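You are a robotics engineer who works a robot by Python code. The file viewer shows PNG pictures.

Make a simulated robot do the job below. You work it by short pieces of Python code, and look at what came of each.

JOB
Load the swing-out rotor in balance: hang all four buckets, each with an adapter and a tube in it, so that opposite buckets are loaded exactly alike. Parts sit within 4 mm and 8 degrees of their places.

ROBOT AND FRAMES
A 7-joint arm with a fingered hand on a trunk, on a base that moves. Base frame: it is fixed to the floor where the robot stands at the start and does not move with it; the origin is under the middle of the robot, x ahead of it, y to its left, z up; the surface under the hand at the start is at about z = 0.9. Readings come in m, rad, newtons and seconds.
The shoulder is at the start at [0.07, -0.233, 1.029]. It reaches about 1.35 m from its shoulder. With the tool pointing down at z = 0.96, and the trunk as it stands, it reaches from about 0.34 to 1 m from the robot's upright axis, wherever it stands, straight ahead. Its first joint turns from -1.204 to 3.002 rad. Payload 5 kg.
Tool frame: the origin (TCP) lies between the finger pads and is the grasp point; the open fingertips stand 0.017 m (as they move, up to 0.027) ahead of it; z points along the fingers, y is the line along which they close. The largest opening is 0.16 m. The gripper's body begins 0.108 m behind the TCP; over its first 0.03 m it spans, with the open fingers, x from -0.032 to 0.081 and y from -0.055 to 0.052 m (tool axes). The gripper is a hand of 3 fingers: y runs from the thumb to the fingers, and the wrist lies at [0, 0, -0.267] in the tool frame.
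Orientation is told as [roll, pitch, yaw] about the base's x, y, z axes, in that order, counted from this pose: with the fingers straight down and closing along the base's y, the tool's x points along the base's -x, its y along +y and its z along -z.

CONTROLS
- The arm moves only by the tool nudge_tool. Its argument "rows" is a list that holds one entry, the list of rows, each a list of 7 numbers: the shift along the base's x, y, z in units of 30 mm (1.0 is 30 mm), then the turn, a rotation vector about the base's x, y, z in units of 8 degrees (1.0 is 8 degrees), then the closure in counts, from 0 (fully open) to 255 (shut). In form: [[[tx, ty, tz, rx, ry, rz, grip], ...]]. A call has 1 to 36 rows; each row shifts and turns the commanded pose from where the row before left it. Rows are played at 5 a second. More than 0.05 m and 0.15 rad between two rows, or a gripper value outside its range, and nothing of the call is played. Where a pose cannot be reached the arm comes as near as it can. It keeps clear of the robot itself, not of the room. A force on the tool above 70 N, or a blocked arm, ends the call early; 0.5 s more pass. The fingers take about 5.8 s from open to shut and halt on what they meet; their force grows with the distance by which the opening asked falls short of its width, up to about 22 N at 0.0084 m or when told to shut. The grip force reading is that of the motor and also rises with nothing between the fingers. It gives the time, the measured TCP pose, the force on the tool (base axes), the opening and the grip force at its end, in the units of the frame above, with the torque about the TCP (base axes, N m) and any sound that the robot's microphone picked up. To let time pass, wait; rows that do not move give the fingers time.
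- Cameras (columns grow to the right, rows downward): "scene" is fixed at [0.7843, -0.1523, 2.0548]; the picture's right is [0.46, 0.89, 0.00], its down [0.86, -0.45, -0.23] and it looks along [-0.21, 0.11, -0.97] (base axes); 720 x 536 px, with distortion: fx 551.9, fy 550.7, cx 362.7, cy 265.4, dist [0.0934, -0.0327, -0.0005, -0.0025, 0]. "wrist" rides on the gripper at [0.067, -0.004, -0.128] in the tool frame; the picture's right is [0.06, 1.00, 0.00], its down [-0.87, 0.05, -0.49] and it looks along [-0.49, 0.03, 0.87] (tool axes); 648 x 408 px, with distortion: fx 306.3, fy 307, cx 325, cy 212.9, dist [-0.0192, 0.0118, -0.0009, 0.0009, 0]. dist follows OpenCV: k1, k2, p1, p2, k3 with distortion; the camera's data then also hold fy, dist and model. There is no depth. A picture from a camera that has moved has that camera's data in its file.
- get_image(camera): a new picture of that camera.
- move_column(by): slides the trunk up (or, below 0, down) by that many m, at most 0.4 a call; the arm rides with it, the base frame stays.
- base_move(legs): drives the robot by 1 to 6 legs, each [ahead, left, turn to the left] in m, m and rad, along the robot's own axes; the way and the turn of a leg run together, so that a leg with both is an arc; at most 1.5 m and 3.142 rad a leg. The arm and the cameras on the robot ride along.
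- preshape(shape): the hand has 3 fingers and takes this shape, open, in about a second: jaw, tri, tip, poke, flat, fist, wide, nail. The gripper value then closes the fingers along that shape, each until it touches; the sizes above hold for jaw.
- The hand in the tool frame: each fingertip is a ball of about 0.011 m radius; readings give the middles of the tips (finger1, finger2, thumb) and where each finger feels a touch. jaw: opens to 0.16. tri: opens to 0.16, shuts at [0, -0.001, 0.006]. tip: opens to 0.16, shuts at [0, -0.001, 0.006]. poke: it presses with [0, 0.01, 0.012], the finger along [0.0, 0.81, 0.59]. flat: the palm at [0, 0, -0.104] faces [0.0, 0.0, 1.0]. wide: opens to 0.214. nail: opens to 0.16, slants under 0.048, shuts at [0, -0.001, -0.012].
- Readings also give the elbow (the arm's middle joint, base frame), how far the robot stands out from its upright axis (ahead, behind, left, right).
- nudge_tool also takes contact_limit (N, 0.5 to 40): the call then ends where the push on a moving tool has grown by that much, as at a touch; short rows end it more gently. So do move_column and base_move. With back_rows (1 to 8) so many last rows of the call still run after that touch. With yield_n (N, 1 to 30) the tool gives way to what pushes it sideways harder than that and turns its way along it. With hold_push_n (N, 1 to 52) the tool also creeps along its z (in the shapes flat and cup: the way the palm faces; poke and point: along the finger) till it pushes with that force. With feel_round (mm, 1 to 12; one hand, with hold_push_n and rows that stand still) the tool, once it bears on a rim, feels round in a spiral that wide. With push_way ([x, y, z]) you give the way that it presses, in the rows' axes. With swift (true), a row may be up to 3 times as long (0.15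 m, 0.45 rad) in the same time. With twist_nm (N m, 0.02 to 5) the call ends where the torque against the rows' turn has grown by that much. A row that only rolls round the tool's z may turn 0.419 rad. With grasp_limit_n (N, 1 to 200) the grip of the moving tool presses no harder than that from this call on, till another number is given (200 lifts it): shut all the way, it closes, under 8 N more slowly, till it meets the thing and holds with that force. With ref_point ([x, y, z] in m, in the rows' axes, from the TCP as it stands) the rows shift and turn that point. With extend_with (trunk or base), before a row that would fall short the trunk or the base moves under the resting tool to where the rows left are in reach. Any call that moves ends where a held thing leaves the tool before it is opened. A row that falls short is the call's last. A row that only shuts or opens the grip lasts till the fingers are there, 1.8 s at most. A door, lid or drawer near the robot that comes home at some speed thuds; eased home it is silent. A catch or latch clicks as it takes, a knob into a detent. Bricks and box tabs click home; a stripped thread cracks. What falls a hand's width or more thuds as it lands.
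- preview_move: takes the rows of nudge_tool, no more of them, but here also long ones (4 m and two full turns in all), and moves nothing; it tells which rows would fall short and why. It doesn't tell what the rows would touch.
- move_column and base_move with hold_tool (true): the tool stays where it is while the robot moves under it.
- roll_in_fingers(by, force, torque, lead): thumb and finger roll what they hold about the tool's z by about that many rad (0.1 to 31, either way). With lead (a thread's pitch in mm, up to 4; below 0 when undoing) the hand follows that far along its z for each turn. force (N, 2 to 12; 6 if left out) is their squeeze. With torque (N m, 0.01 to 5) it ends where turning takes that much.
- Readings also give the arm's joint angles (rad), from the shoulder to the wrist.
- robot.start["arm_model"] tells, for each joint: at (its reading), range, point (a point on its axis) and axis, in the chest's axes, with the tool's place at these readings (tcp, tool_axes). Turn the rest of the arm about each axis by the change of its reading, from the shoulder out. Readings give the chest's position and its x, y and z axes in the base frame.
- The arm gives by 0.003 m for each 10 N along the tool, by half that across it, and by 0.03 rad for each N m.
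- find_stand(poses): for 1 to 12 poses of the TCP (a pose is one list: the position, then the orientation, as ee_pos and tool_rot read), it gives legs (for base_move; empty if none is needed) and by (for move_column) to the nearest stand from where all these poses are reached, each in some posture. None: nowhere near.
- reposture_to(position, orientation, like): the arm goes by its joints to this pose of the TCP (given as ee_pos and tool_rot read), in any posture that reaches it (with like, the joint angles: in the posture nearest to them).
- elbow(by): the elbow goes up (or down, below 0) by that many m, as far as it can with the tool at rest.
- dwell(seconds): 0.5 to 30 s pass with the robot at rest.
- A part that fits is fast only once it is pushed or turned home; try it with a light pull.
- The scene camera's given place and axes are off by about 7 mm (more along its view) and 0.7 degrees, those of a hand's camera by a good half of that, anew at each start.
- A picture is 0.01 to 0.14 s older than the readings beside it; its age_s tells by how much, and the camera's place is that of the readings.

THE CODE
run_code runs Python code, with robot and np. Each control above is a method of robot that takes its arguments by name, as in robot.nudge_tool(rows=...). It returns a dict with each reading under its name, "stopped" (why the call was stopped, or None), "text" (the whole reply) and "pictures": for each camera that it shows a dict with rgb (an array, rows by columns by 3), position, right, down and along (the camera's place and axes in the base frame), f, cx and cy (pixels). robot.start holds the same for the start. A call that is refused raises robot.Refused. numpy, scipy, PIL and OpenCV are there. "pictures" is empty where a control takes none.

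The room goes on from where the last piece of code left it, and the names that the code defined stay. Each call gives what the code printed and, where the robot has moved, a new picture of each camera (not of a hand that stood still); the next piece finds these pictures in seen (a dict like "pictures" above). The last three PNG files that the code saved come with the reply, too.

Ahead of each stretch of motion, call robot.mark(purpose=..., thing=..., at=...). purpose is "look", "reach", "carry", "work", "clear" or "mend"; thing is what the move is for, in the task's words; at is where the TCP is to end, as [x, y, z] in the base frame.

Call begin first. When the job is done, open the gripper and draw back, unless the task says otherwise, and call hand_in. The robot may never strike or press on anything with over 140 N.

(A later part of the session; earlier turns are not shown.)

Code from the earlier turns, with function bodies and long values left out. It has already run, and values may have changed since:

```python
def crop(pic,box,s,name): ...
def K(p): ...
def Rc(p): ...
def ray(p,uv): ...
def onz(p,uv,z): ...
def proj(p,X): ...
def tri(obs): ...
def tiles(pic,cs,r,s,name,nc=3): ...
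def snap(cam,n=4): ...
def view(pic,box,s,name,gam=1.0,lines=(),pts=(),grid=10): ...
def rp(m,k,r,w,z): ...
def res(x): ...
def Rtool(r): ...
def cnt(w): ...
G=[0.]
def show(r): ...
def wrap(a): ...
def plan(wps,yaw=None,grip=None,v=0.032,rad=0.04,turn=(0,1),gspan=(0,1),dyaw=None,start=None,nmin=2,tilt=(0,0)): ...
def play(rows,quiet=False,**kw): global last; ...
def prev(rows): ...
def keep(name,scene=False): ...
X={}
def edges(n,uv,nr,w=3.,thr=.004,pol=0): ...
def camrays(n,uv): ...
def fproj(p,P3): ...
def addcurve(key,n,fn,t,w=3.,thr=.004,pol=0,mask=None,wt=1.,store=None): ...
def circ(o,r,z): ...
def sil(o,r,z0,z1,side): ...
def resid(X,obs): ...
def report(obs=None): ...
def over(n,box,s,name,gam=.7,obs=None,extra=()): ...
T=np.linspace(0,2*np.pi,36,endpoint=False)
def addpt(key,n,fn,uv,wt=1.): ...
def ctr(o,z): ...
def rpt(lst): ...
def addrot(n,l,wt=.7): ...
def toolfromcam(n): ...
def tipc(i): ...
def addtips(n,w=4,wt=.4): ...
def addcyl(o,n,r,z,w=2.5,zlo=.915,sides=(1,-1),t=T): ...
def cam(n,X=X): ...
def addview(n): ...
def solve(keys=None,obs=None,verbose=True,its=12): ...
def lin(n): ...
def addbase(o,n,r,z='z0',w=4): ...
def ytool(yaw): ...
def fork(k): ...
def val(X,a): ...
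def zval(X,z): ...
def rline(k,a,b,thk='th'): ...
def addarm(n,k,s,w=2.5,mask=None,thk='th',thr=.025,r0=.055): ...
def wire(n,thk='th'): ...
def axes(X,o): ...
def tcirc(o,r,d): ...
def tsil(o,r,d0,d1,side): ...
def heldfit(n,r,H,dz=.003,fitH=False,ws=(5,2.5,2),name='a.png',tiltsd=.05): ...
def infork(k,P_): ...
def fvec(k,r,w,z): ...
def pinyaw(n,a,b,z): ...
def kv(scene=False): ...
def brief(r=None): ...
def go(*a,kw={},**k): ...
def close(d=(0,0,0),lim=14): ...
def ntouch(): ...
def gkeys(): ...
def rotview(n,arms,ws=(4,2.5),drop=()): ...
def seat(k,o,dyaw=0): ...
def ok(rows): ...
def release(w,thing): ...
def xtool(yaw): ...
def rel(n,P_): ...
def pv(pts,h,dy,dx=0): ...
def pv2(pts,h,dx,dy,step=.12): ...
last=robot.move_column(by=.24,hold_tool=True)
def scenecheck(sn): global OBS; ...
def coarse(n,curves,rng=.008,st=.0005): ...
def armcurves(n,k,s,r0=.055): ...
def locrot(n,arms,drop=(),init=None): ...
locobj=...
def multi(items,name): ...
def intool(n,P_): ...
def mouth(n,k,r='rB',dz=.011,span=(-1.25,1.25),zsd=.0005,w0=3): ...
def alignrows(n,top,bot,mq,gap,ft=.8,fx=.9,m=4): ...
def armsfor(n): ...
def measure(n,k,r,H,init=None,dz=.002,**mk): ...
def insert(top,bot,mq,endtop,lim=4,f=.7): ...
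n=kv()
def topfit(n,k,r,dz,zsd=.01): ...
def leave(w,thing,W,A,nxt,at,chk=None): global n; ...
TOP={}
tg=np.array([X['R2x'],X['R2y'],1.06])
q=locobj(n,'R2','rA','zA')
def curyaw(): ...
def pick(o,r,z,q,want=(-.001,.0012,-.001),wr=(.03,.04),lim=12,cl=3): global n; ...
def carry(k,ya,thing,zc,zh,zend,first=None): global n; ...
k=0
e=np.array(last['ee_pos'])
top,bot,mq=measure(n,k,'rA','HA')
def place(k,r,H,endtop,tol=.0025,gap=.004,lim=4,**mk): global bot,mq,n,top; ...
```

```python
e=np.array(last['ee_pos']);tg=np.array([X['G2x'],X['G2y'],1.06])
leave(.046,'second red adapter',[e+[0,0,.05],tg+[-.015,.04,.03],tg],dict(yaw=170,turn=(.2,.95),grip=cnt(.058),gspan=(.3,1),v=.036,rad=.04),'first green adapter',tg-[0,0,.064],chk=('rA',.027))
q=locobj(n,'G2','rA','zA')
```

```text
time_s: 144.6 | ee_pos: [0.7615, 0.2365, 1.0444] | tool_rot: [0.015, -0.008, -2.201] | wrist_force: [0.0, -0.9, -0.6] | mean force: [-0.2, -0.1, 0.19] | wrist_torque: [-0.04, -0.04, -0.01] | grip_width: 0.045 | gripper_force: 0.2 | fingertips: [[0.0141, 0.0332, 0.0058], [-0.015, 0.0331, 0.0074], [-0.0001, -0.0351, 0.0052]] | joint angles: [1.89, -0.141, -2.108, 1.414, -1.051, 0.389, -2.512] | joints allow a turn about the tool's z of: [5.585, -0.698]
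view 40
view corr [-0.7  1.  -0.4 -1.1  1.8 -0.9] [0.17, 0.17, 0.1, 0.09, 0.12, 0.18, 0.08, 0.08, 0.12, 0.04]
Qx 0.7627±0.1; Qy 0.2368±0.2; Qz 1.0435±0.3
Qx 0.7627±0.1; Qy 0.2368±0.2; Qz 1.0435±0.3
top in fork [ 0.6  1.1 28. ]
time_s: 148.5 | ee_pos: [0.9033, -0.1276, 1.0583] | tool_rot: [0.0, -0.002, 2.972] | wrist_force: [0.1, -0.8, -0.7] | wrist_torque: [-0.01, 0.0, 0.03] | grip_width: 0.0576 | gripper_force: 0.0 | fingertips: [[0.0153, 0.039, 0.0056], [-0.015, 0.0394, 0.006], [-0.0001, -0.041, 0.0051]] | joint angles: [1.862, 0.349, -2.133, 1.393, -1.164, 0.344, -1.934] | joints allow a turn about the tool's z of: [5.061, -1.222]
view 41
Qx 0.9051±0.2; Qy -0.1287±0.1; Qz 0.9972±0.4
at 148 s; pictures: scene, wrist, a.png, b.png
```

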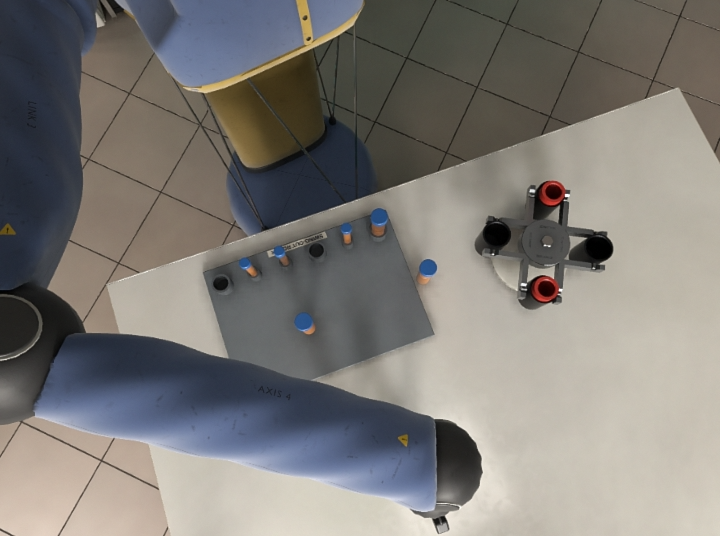

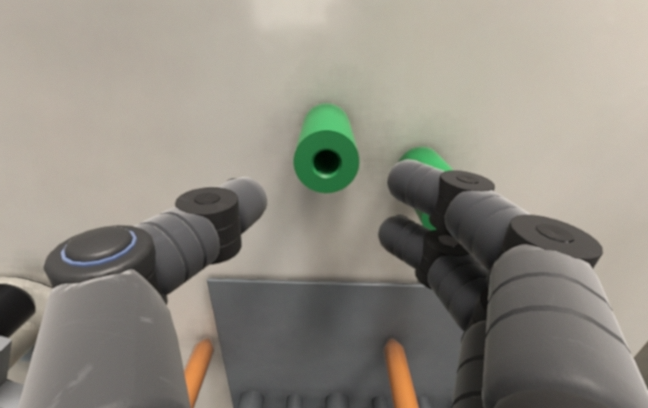

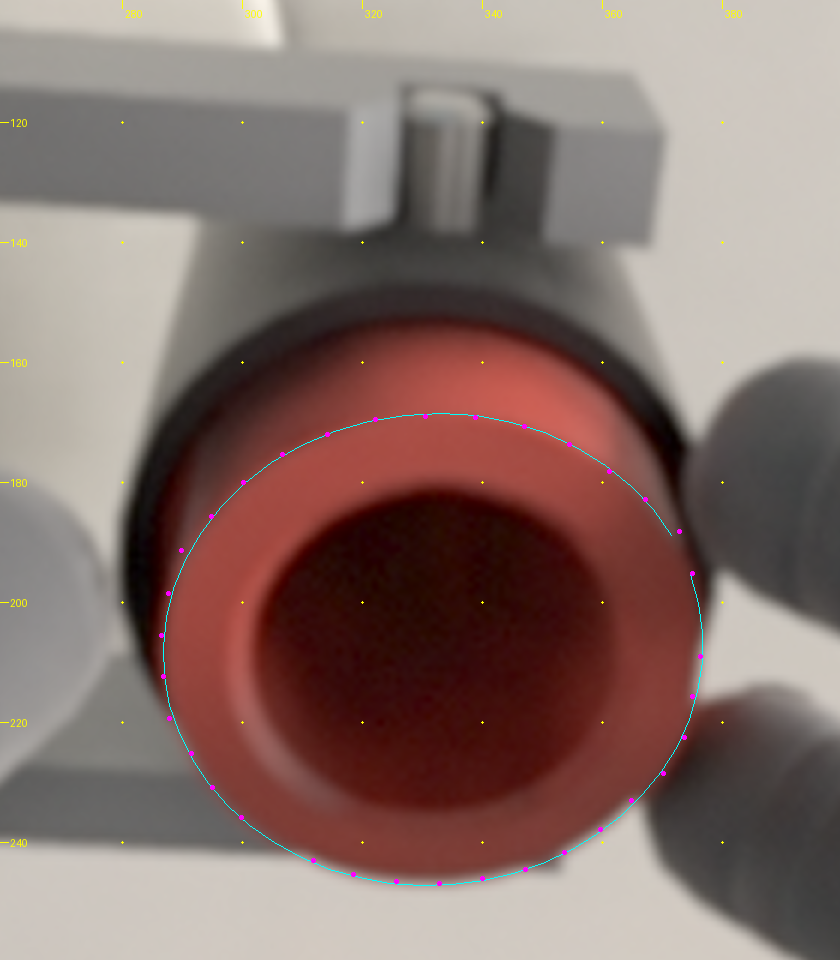

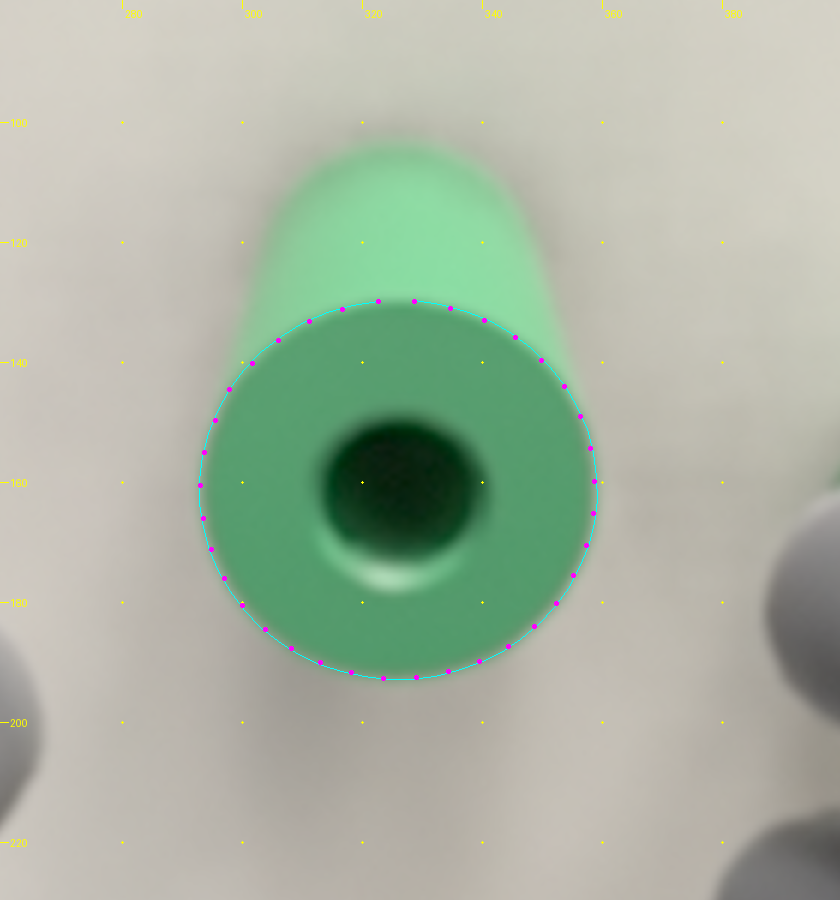

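```python
pick('G2','rA','zA',q)
k=1;e=np.array(last['ee_pos']);carry(k,144,'first green adapter',1.16,1.13,1.043,first=[e+[0,0,.05],e+[-.025,.09,.164]])
top,bot,mq=measure(n,k,'rA','HA')
```

```text
time_s: 151.6 | ee_pos: [0.9065, -0.1271, 0.9964] | tool_rot: [0.0, -0.004, 2.972] | wrist_force: [-0.4, 0.9, 0.2] | wrist_torque: [0.0, -0.01, -0.03] | grip_width: 0.0576 | gripper_force: 0.1 | fingertips: [[0.0153, 0.039, 0.0056], [-0.015, 0.0394, 0.006], [-0.0001, -0.041, 0.0051]] | joint angles: [1.787, 0.337, -2.147, 1.361, -1.117, 0.297, -1.939] | joints allow a turn about the tool's z of: [5.061, -1.222]
view 42
Qx 0.9057±0.1; Qy -0.1292±0.1; Qz 0.9965±0.3
in tool [-0.0006  0.0011 -0.0013]
time_s: 153.9 | ee_pos: [0.9066, -0.1271, 0.9963] | tool_rot: [0.002, -0.004, 2.972] | wrist_force: [0.0, -0.1, 0.8] | mean force: [-0.11, 0.09, 0.07] | wrist_torque: [0.0, -0.02, -0.02] | grip_width: 0.0339 | gripper_force: 12.3 | fingertips: [[0.0149, 0.0269, 0.0059], [-0.0152, 0.028, 0.006], [-0.0003, -0.0276, 0.0051]] | touch: [[0.0109, 0.0203, 0.0065], [-0.0112, 0.0213, 0.0057], [-0.0001, -0.0185, 0.0049]] | joint angles: [1.787, 0.337, -2.147, 1.361, -1.117, 0.297, -1.939] | joints allow a turn about the tool's z of: [5.061, -1.222]
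time_s: 159.9 | ee_pos: [0.7424, 0.3694, 1.1304] | tool_rot: [-0.003, -0.001, 2.512] | wrist_force: [0.5, 0.2, -1.0] | wrist_torque: [0.04, 0.02, -0.02] | grip_width: 0.0339 | gripper_force: 11.6 | fingertips: [[0.0149, 0.0269, 0.0059], [-0.0152, 0.028, 0.006], [-0.0003, -0.0276, 0.0051]] | touch: [[0.0106, 0.0202, 0.0069], [-0.0106, 0.0204, 0.0059], [-0.0003, -0.0191, 0.0051]] | joint angles: [1.894, -0.318, -1.932, 1.159, -1.258, 0.457, -1.019] | joints allow a turn about the tool's z of: [4.014, -1.047]
view 43
view corr [-0.8  1.6  0.2  1.2  1.2  0.1] [0.2, 0.12, 0.16, 0.05, 0.09, 0.04, 0.04, 0.05, 0.04, 0.14, 0.03, 0.05]
Hx 0.7390±0.1; Hy 0.3696±0.1; Hz 1.1323±0.3; Ha 0.0117±1.5; Hb 0.0154±1.8
top [0.739  0.3696 1.1323] bottom [0.7401 0.3711 1.0398] in tool [-0.0005  0.0021 -0.0014] [-0.0001  0.0006  0.091 ]
mouth [ 0.   0.4 11. ] [(30, 0.1)]
top [ -0.6   1.5 105.7] bot [ 1.2  1.4 13.3]
at 160 s; pictures: scene, wrist, b.png, a.png
```

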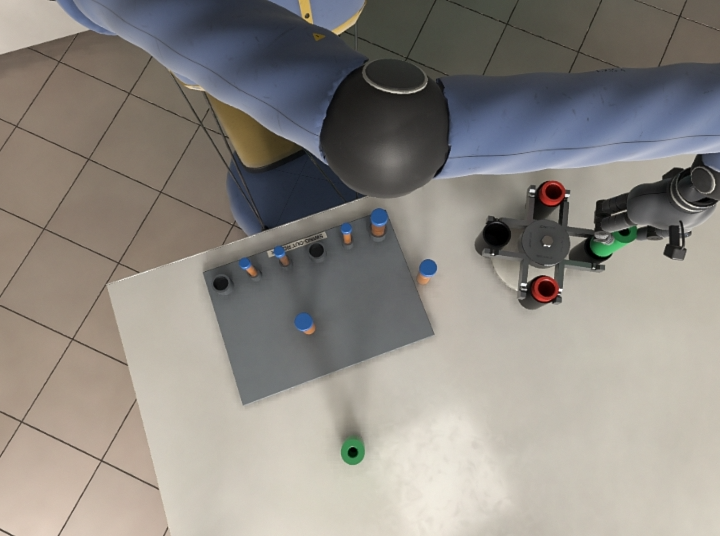

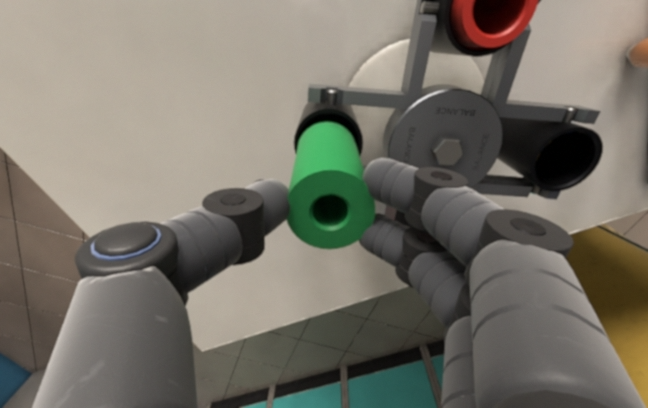

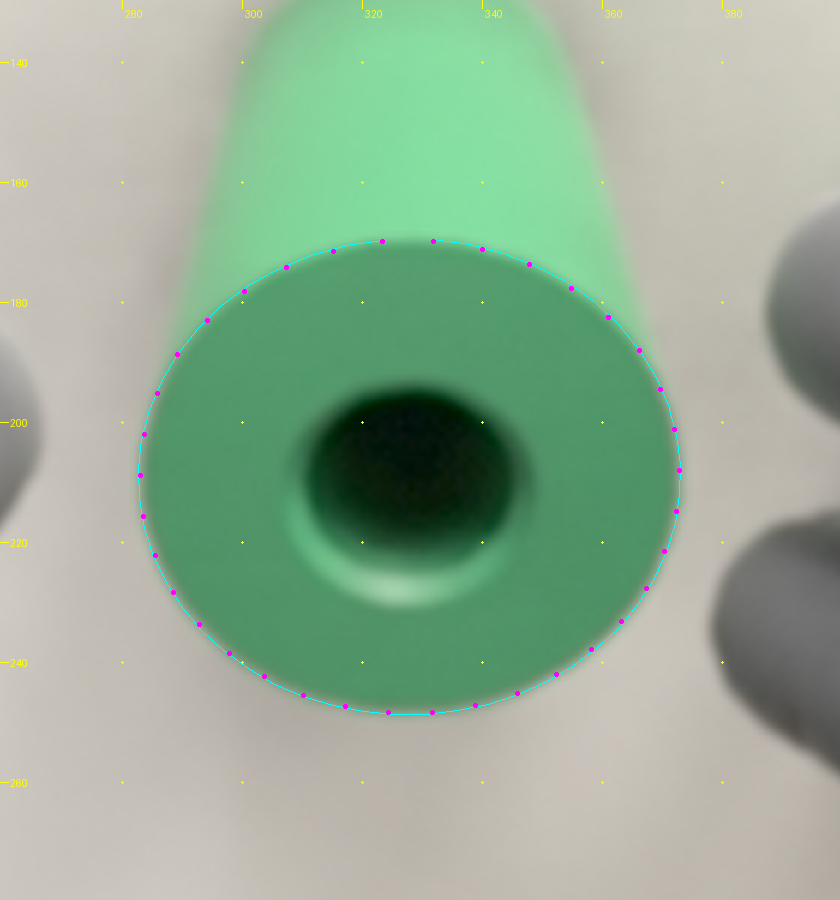

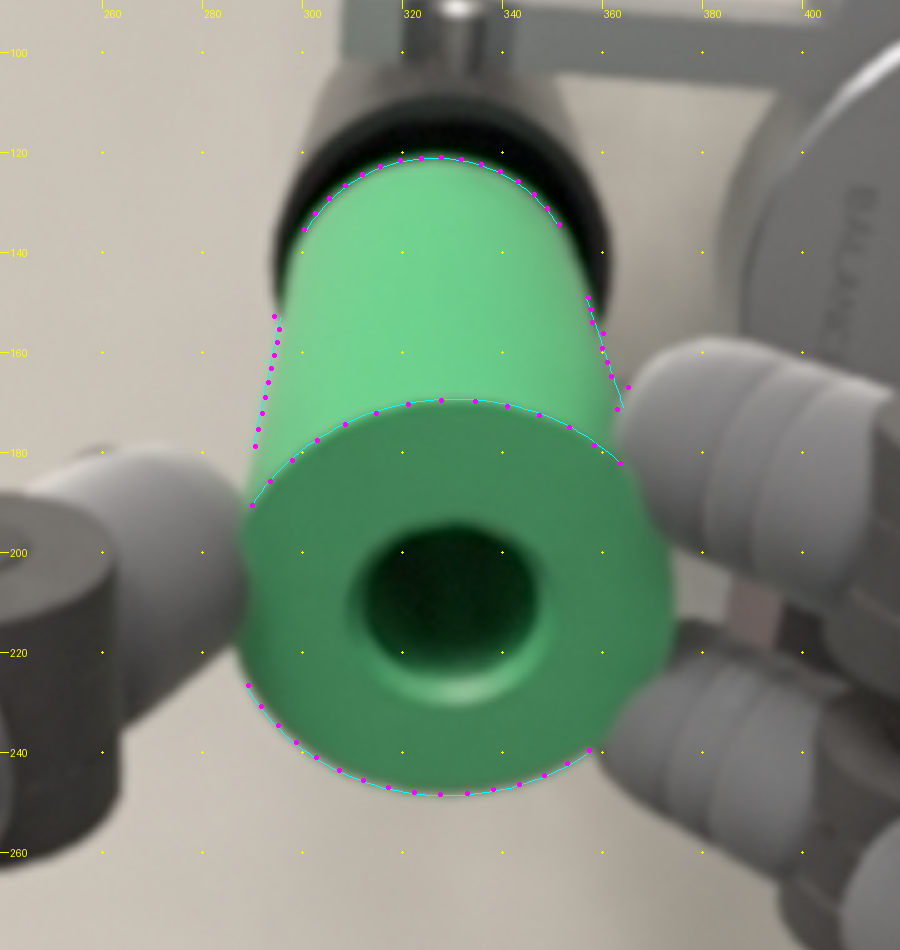

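```python
assert ok(np.r_[alignrows(n,top,bot,mq,.004),[[0,0,-.16,0,0,0,255]]*17])
place(k,'rA','HA',.016,lim=3.5)
```

```text
time_s: 161.2 | ee_pos: [0.743, 0.3699, 1.1231] | tool_rot: [0.015, 0.001, 2.513] | wrist_force: [-0.3, 0.7, -0.6] | wrist_torque: [0.03, 0.04, 0.0] | grip_width: 0.0343 | gripper_force: 12.1 | fingertips: [[0.0149, 0.0269, 0.0059], [-0.0152, 0.028, 0.006], [-0.0003, -0.0276, 0.0051]] | touch: [[0.0113, 0.0193, 0.0057], [-0.011, 0.021, 0.0067], [0.0, -0.0188, 0.0052]] | joint angles: [1.885, -0.333, -1.95, 1.133, -1.267, 0.471, -1.035] | joints allow a turn about the tool's z of: [4.014, -0.873]
view 44
view corr [-2.4  2.3  0.5  1.6  1.5 -0.2] [0.17, 0.12, 0.17, 0.08, 0.05, 0.03, 0.06, 0.07, 0.11, 0.15, 0.04, 0.13]
Hx 0.7403±0.1; Hy 0.3687±0.1; Hz 1.1233±0.3; Ha 0.0014±1.5; Hb -0.0068±1.9
top [0.7403 0.3687 1.1233] bottom [0.7404 0.368  1.0309] in tool [-0.0005  0.0018 -0.0015] [0.0001 0.0008 0.0909]
mouth [ 0.   0.4 11. ] [(30, 0.1)]
top [-0.6 -0.2 96.8] bot [-1.  -0.7  4.3]
time_s: 165.7 | ee_pos: [0.7435, 0.3704, 1.0434] | tool_rot: [0.015, 0.001, 2.513] | wrist_force: [0.6, -0.4, -0.9] | wrist_torque: [-0.03, -0.02, 0.01] | grip_width: 0.0341 | gripper_force: 11.9 | fingertips: [[0.0149, 0.0269, 0.0059], [-0.0152, 0.028, 0.006], [-0.0003, -0.0276, 0.0051]] | touch: [[0.0114, 0.0187, 0.0052], [-0.0107, 0.0208, 0.007], [0.0001, -0.0195, 0.0048]] | joint angles: [1.791, -0.347, -1.998, 1.115, -1.215, 0.403, -1.025] | joints allow a turn about the tool's z of: [4.189, -0.698] | stopped in row 20: the force on the tool changed by as much as was asked; the commanded pose now lies on the row's line, as far along as the tool got
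went 0.07969999999999988 of 0.08079896879767091 20
view 45
view corr [-1.9  1.9 -1.1  2.1  1.6  0.2] [0.05, 0.09, 0.18, 0.12, 0.06, 0.08, 0.04, 0.08, 0.13, 0.09]
top now [ 0.3  1.  29.4]
at 166 s; pictures: scene, wrist, a.png
```

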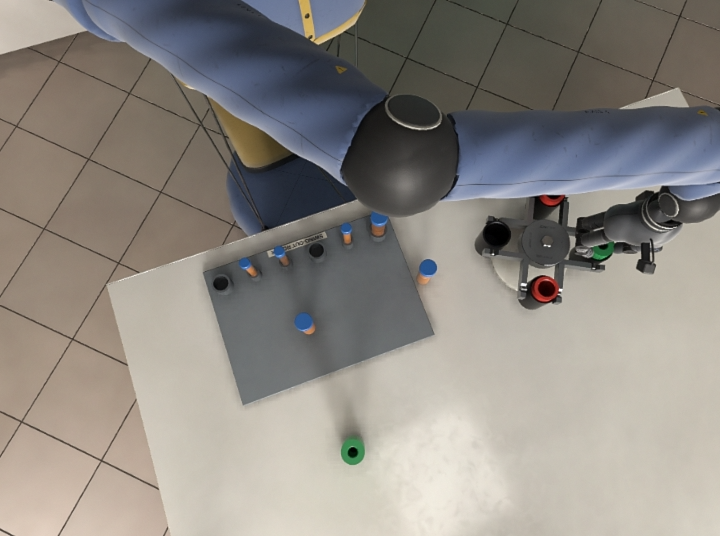

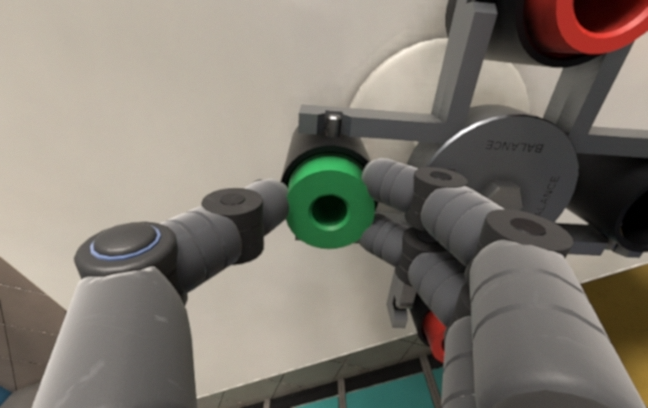

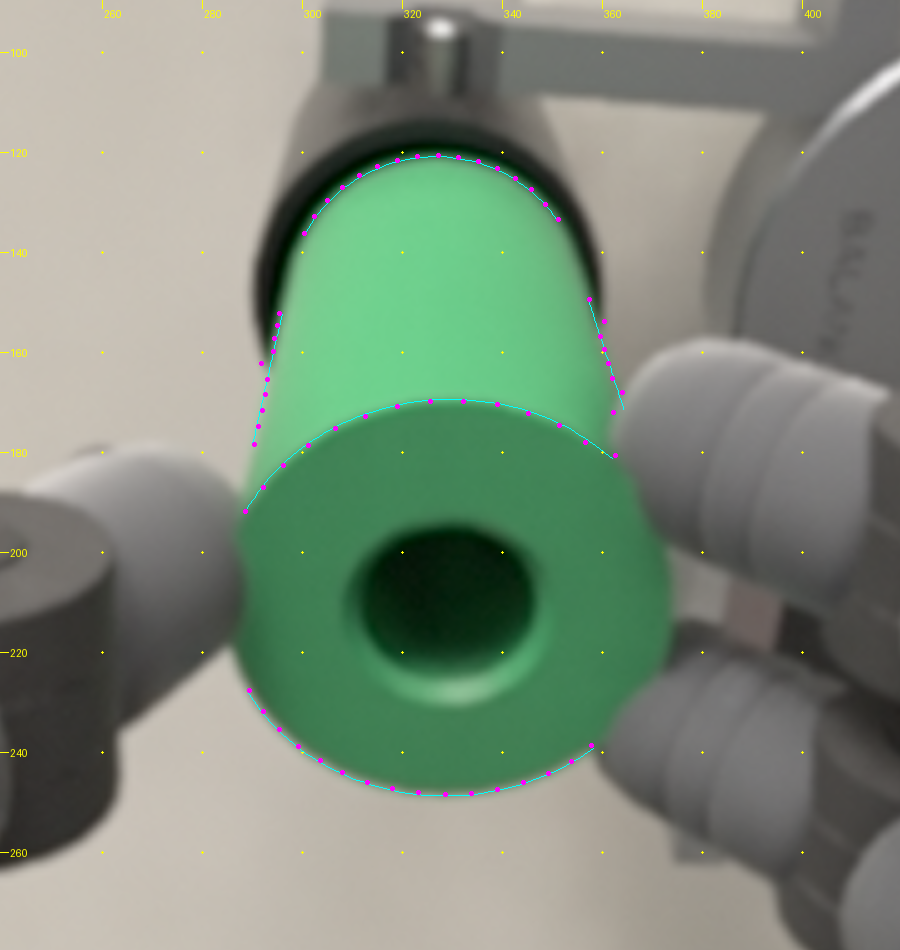

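```python
e=np.array(last['ee_pos']);tg=np.array([X['G1x'],X['G1y'],1.06])
leave(.046,'first green adapter',[e+[0,0,.06],tg+[-.008,.04,.03],tg],dict(yaw=144,turn=(.2,.95),grip=cnt(.058),gspan=(.3,1),v=.038,rad=.04),'second green adapter',tg-[0,0,.064],chk=('rA',.027))
q=locobj(n,'G1','rA','zA');print(q-tg)
assert np.abs(q-tg)[:2].max()<.006
pick('G1','rA','zA',q)
k=3;e=np.array(last['ee_pos']);carry(k,144,'second green adapter',1.155,1.13,1.043,first=[e+[0,0,.05],e+[-.04,.08,.159]])
top,bot,mq=measure(n,k,'rA','HA')
```

```text
time_s: 167.0 | ee_pos: [0.7434, 0.3705, 1.0432] | tool_rot: [0.015, 0.001, 2.513] | wrist_force: [-0.3, 0.3, 0.5] | mean force: [0.26, -0.15, -0.36] | wrist_torque: [0.02, -0.02, 0.0] | grip_width: 0.0448 | gripper_force: 0.1 | fingertips: [[0.0156, 0.0324, 0.0059], [-0.0149, 0.0329, 0.0056], [0.0, -0.035, 0.005]] | joint angles: [1.789, -0.347, -1.998, 1.115, -1.213, 0.403, -1.025] | joints allow a turn about the tool's z of: [4.189, -0.698]
view 46
view corr [-1.9  1.9 -1.2  2.2  1.8 -0.2] [0.1, 0.05, 0.12, 0.02, 0.07, 0.01, 0.11, 0.16, 0.13, 0.18]
Qx 0.7402±0.1; Qy 0.3686±0.1; Qz 1.0434±0.3
Qx 0.7402±0.1; Qy 0.3686±0.1; Qz 1.0434±0.3
top in fork [-0.7  0.3 27.8]
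time_s: 172.6 | ee_pos: [0.8567, -0.2154, 1.0612] | tool_rot: [0.005, -0.004, 2.512] | wrist_force: [-0.9, 0.0, 0.1] | wrist_torque: [0.0, -0.01, -0.02] | grip_width: 0.0574 | gripper_force: 0.0 | fingertips: [[0.0154, 0.0392, 0.0059], [-0.0151, 0.0393, 0.0059], [0.0002, -0.0411, 0.0046]] | joint angles: [1.915, 0.51, -2.175, 1.566, -1.147, 0.298, -1.485] | joints allow a turn about the tool's z of: [4.538, -1.571]
view 47
Qx 0.8572±0.2; Qy -0.2132±0.1; Qz 0.9982±0.5
[ 0.0006  0.0013 -0.0618]
time_s: 175.6 | ee_pos: [0.8579, -0.2133, 0.996] | tool_rot: [0.006, -0.004, 2.514] | wrist_force: [-1.0, 0.3, -0.5] | wrist_torque: [-0.02, 0.0, -0.01] | grip_width: 0.0574 | gripper_force: 0.1 | fingertips: [[0.0154, 0.0392, 0.0059], [-0.0151, 0.0393, 0.0059], [0.0002, -0.0411, 0.0046]] | joint angles: [1.834, 0.494, -2.194, 1.534, -1.087, 0.248, -1.487] | joints allow a turn about the tool's z of: [4.538, -1.571]
view 48
Qx 0.8568±0.1; Qy -0.2152±0.1; Qz 0.9974±0.3
in tool [-0.0004  0.0016 -0.0013]
time_s: 177.3 | ee_pos: [0.8577, -0.2135, 0.9961] | tool_rot: [0.006, -0.004, 2.512] | wrist_force: [0.1, -1.0, -0.1] | mean force: [-0.03, -0.23, 0.1] | wrist_torque: [0.0, 0.01, 0.01] | grip_width: 0.0346 | gripper_force: 11.7 | fingertips: [[0.0149, 0.0274, 0.0055], [-0.0146, 0.029, 0.0055], [-0.0003, -0.0279, 0.0047]] | touch: [[0.0123, 0.0194, 0.0058], [-0.0102, 0.0224, 0.0059], [-0.0008, -0.0195, 0.005]] | joint angles: [1.836, 0.494, -2.194, 1.534, -1.087, 0.246, -1.485] | joints allow a turn about the tool's z of: [4.538, -1.571]
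time_s: 182.2 | ee_pos: [0.6315, 0.2145, 1.1318] | tool_rot: [-0.004, 0.001, 2.512] | wrist_force: [0.6, 0.1, -0.8] | wrist_torque: [0.02, -0.01, 0.0] | grip_width: 0.0347 | gripper_force: 11.9 | fingertips: [[0.0149, 0.0274, 0.0055], [-0.0146, 0.029, 0.0055], [-0.0003, -0.0279, 0.0047]] | touch: [[0.0112, 0.0204, 0.0063], [-0.0098, 0.0213, 0.0053], [-0.0008, -0.0188, 0.0061]] | joint angles: [1.934, -0.002, -1.861, 1.773, -1.213, 0.29, -0.738] | joints allow a turn about the tool's z of: [3.665, -2.443]
view 49
view corr [-0.6  0.4  1.5 -0.   1.2 -1.3] [0.18, 0.08, 0.03, 0.06, 0.1, 0.04, 0.07, 0.12, 0.18, 0.15, 0.3, 0.01]
Hx 0.6288±0.1; Hy 0.2131±0.1; Hz 1.1339±0.3; Ha 0.0178±1.5; Hb 0.0056±1.9
top [0.6288 0.2131 1.1339] bottom [0.6304 0.2137 1.0414] in tool [-0.0005  0.0021 -0.0018] [0.0007 0.0012 0.0906]
mouth [ 0.7  0.7 11. ] [(30, 0.09)]
top [  1.2   0.8 107.3] bot [-0.2  1.8 14.9]
at 182 s; pictures: scene, wrist, b.png, a.png
```

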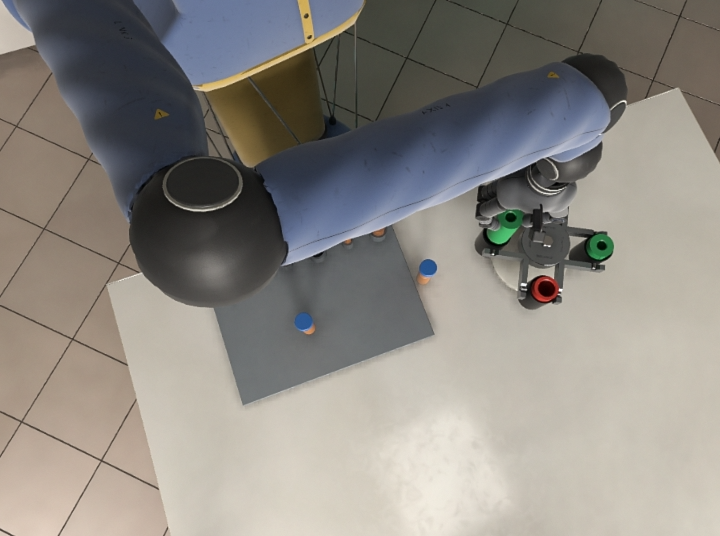

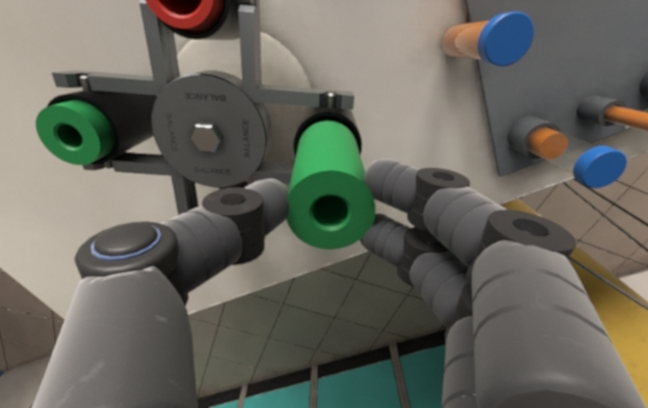

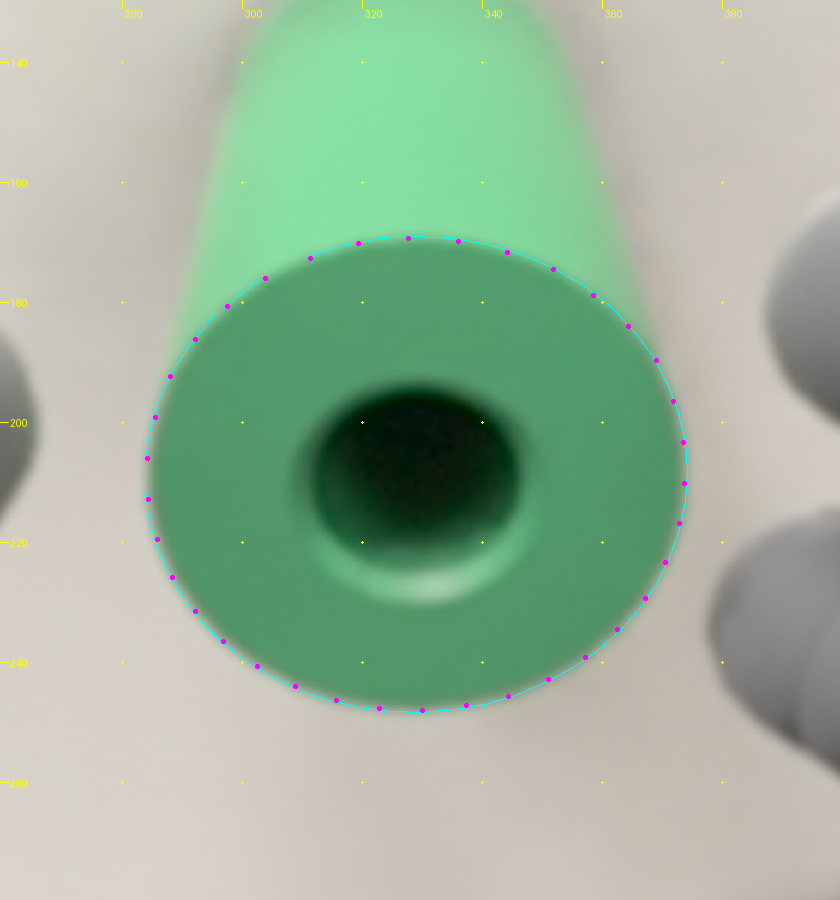

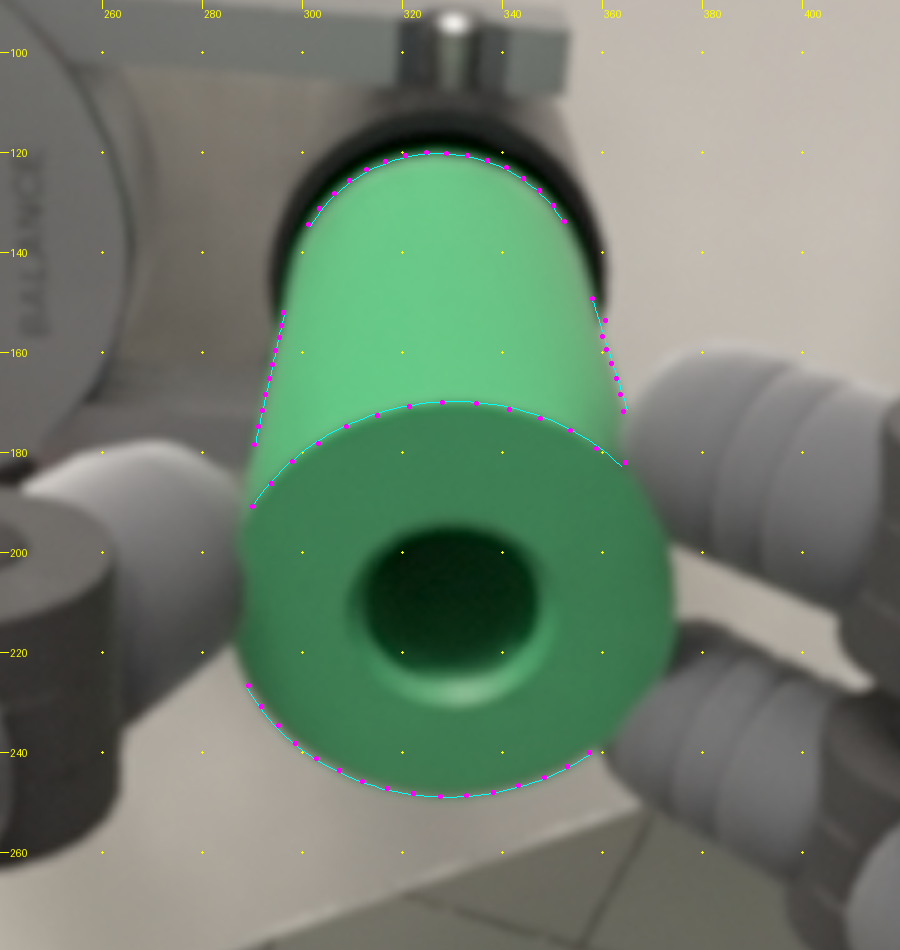

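```python
place(k,'rA','HA',.016,lim=3.5)
s=cam('S0');TO={}
X.update(rL=.0172,rS=.0108)
ob={'L2':('rL',{'S0':(427.8,266.8),'29':(81.5,121),'49':(507,39),'37':(304,325)}),'L3':('rL',{'S0':(303,320.8),'18':(310,353)}),
    's1':('rS',{'S0':(244,262.6),'18':(439.2,351.5),'29':(610.5,239.5)}),'s3':('rS',{'S0':(345.8,227.5),'29':(318,273),'30':(325,352)})}
for o,(r,l) in ob.items():
    P_,er=tri([(cam(m),uv) for m,uv in l.items()]);print(o,P_,er);X[o+'x'],X[o+'y'],X[o+'z']=map(float,P_)
for w in(4,2):
    for o,(r,l) in ob.items():
        for m in l: addcurve(o,m,circ(o,r,o+'z'),T,w=w if m[0]!='S' else 1.2,store=TO,thr=.01)
    solve([o+a for o in ob for a in 'xyz']+['rL','rS'],TO)
report(TO)
over('29',(40,70,640,300),2,'b.png',obs=TO)
```

```text
time_s: 183.3 | ee_pos: [0.6316, 0.2165, 1.1198] | tool_rot: [0.005, -0.009, 2.513] | wrist_force: [-0.3, 0.2, -1.2] | wrist_torque: [-0.01, 0.0, 0.02] | grip_width: 0.0347 | gripper_force: 11.9 | fingertips: [[0.0149, 0.0274, 0.0055], [-0.0146, 0.029, 0.0055], [-0.0003, -0.0279, 0.0047]] | touch: [[0.0121, 0.0193, 0.0063], [-0.0092, 0.0221, 0.0061], [-0.0011, -0.019, 0.0057]] | joint angles: [1.918, -0.005, -1.868, 1.759, -1.21, 0.291, -0.747] | joints allow a turn about the tool's z of: [3.84, -2.443]
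view 50
view corr [-0.4  1.5  2.8  1.1  0.8 -0.7] [0.17, 0.11, 0.09, 0.11, 0.14, 0.03, 0.06, 0.16, 0.09, 0.29, 0.04, 0.06]
Hx 0.6287±0.1; Hy 0.2147±0.1; Hz 1.1244±0.2; Ha 0.0019±1.5; Hb 0.0037±1.9
top [0.6287 0.2147 1.1244] bottom [0.6288 0.215  1.0319] in tool [-0.0005  0.0021 -0.0018] [0.0006 0.0012 0.0906]
mouth [ 0.6  0.7 11. ] [(30, 0.06)]
top [ 0.1 -0.2 97.8] bot [-0.3 -0.3  5.4]
time_s: 187.9 | ee_pos: [0.6316, 0.2157, 1.0434] | tool_rot: [0.005, -0.008, 2.513] | wrist_force: [-0.1, -0.5, 0.0] | wrist_torque: [-0.07, -0.01, -0.01] | grip_width: 0.0349 | gripper_force: 12.3 | fingertips: [[0.0149, 0.0274, 0.0055], [-0.0146, 0.029, 0.0055], [-0.0003, -0.0279, 0.0047]] | touch: [[0.0121, 0.0208, 0.0083], [-0.0099, 0.0235, 0.007], [-0.0007, -0.0195, 0.0041]] | joint angles: [1.834, -0.028, -1.939, 1.742, -1.157, 0.202, -0.75] | joints allow a turn about the tool's z of: [3.84, -2.443] | stopped in row 20: the force on the tool changed by as much as was asked; the commanded pose now lies on the row's line, as far along as the tool got
went 0.0763999999999998 of 0.0818071261325888 21
view 51
view corr [-1.7  0.3 -0.4  1.3  1.5  0.4] [0.25, 0.06, 0.06, 0.05, 0.06, 0.06, 0.12, 0.3, 0.06, 0.15]
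top now [ 1.4  0.9 29.7]
L2 [0.6254 0.0687 1.0162] [array([0.5, 0.7]), array([1.5, 1.8]), array([ 0.5, -0.5]), array([-0.5,  0.2])]
L3 [ 0.6084 -0.1891  1.026 ] [array([0.1, 0.1]), array([0.2, 0. ])]
s1 [ 0.4577 -0.2383  1.0264] [array([0.5, 0.2]), array([-0. , -0.7]), array([1.1, 1.6])]
s3 [ 0.4823 -0.0353  1.0216] [array([ 0.2, -0.1]), array([ 0.5, -0.4]), array([-0.1,  0.4])]
L2x 0.6245±0.1; L2y 0.0685±0.1; L2z 1.0168±0.1; L3x 0.6092±0.2; L3y -0.1898±0.2; L3z 1.0265±0.3; s1x 0.4574±0.2; s1y -0.2387±0.2; s1z 1.0254±0.2; s3x 0.4855±0.3; s3y -0.0362±0.1; s3z 1.0248±0.3; rL 0.0166±0.1; rS 0.0102±0.1
L2x 0.6243±0.1; L2y 0.0685±0.1; L2z 1.0171±0.1; L3x 0.6092±0.2; L3y -0.1899±0.2; L3z 1.0267±0.3; s1x 0.4575±0.2; s1y -0.2389±0.2; s1z 1.0256±0.2; s3x 0.4858±0.3; s3y -0.0363±0.1; s3z 1.0251±0.3; rL 0.0164±0.1; rS 0.0102±0.1
S0/L2 n33 0.10; 29/L2 n24 0.92; 49/L2 n32 0.46; 37/L2 n36 0.45; S0/L3 n35 0.21; 18/L3 n35 0.26; S0/s1 n32 0.44; 18/s1 n25 0.34; 29/s1 n19 0.48; S0/s3 n30 0.44; 29/s3 n27 0.26; 30/s3 n24 0.26
at 188 s; pictures: scene, wrist, a.png, b.png
```

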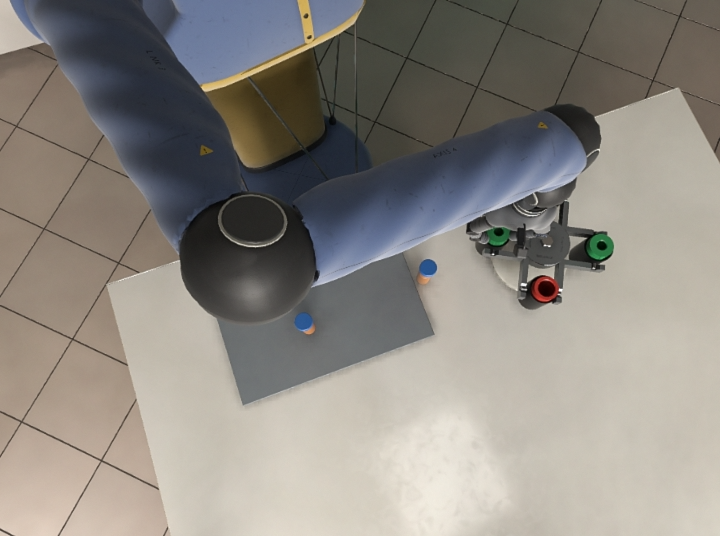

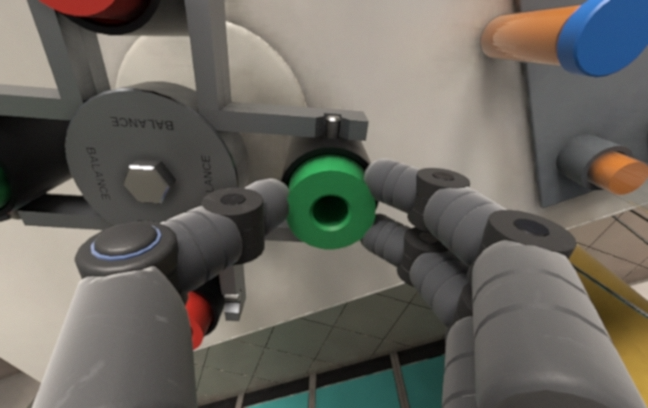

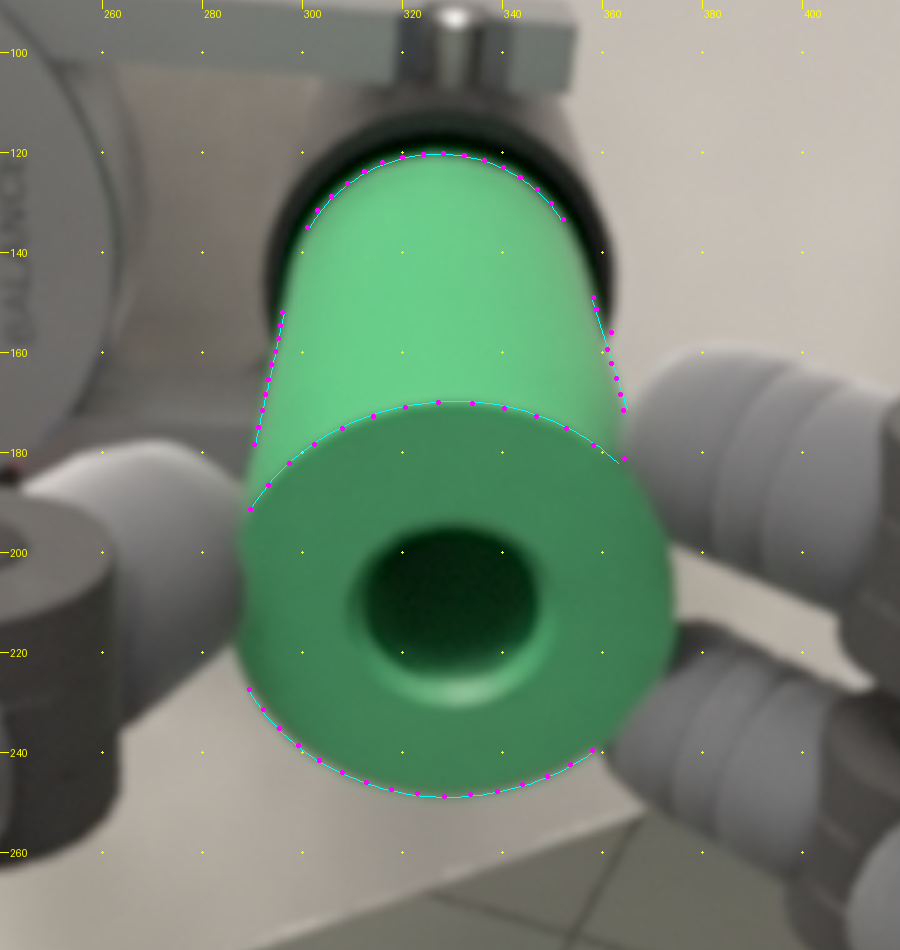

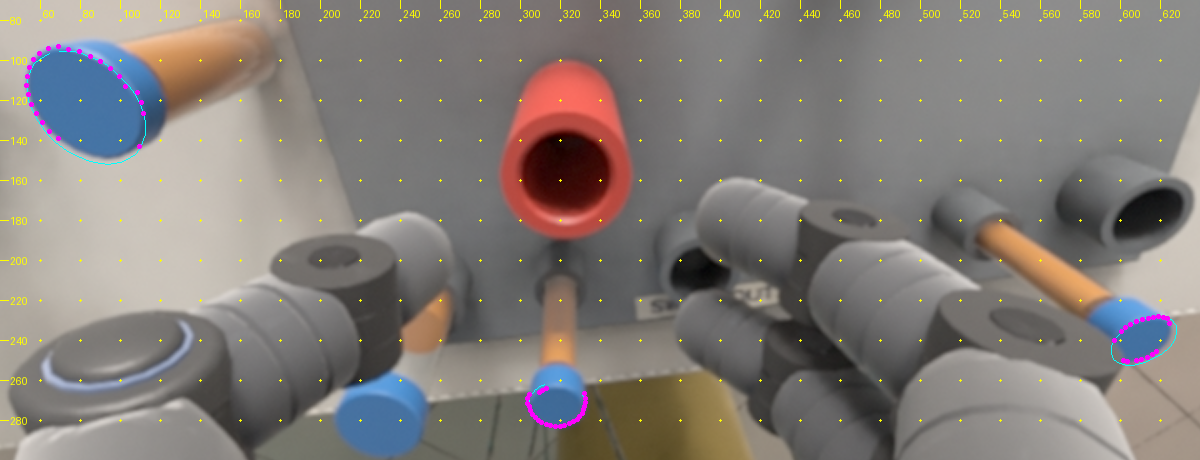

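```python
X['rS']=.0097
e=np.array(last['ee_pos']);tg=np.array([X['L2x'],X['L2y'],1.075])
leave(.046,'second green adapter',[e+[0,0,.055],tg+[0,.02,.022],tg],dict(yaw=180,turn=(.3,1),grip=cnt(.05),gspan=(.3,1),v=.03,rad=.03),'first full large tube',tg-[0,0,.058],chk=('rA',.027))
q=locobj(n,'L2','rL','L2z',zsd=.002)
```

```text
time_s: 189.2 | ee_pos: [0.6315, 0.2161, 1.0433] | tool_rot: [0.005, -0.009, 2.513] | wrist_force: [0.4, 0.3, -0.8] | mean force: [0.15, 0.16, -0.01] | wrist_torque: [0.03, 0.0, -0.02] | grip_width: 0.0445 | gripper_force: 0.0 | fingertips: [[0.0149, 0.0328, 0.0058], [-0.015, 0.0337, 0.0059], [-0.0003, -0.0341, 0.0053]] | joint angles: [1.834, -0.028, -1.939, 1.742, -1.155, 0.202, -0.75] | joints allow a turn about the tool's z of: [3.84, -2.443]
view 52
view corr [-1.8  0.9 -0.3  1.8  1.6  0.3] [0.17, 0.12, 0.03, 0.06, 0.1, 0.03, 0.24, 0.33, 0.15, 0.06]
Qx 0.6284±0.1; Qy 0.2138±0.1; Qz 1.0440±0.3
Qx 0.6284±0.1; Qy 0.2138±0.1; Qz 1.0441±0.3
top in fork [ 1.5  0.8 28.5]
time_s: 191.4 | ee_pos: [0.6233, 0.0683, 1.0753] | tool_rot: [0.004, 0.006, -3.141] | wrist_force: [0.2, 0.6, 0.5] | wrist_torque: [0.02, 0.01, -0.01] | grip_width: 0.0483 | gripper_force: 0.1 | fingertips: [[0.015, 0.0349, 0.0066], [-0.0145, 0.0353, 0.0064], [0.0001, -0.0355, 0.005]] | joint angles: [1.948, 0.206, -2.016, 1.998, -1.1, 0.18, -1.389] | joints allow a turn about the tool's z of: [4.363, -1.745]
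view 53
Qx 0.6253±0.4; Qy 0.0679±0.1; Qz 1.0170±0.8
at 191 s; pictures: scene, wrist, a.png, b.png
```

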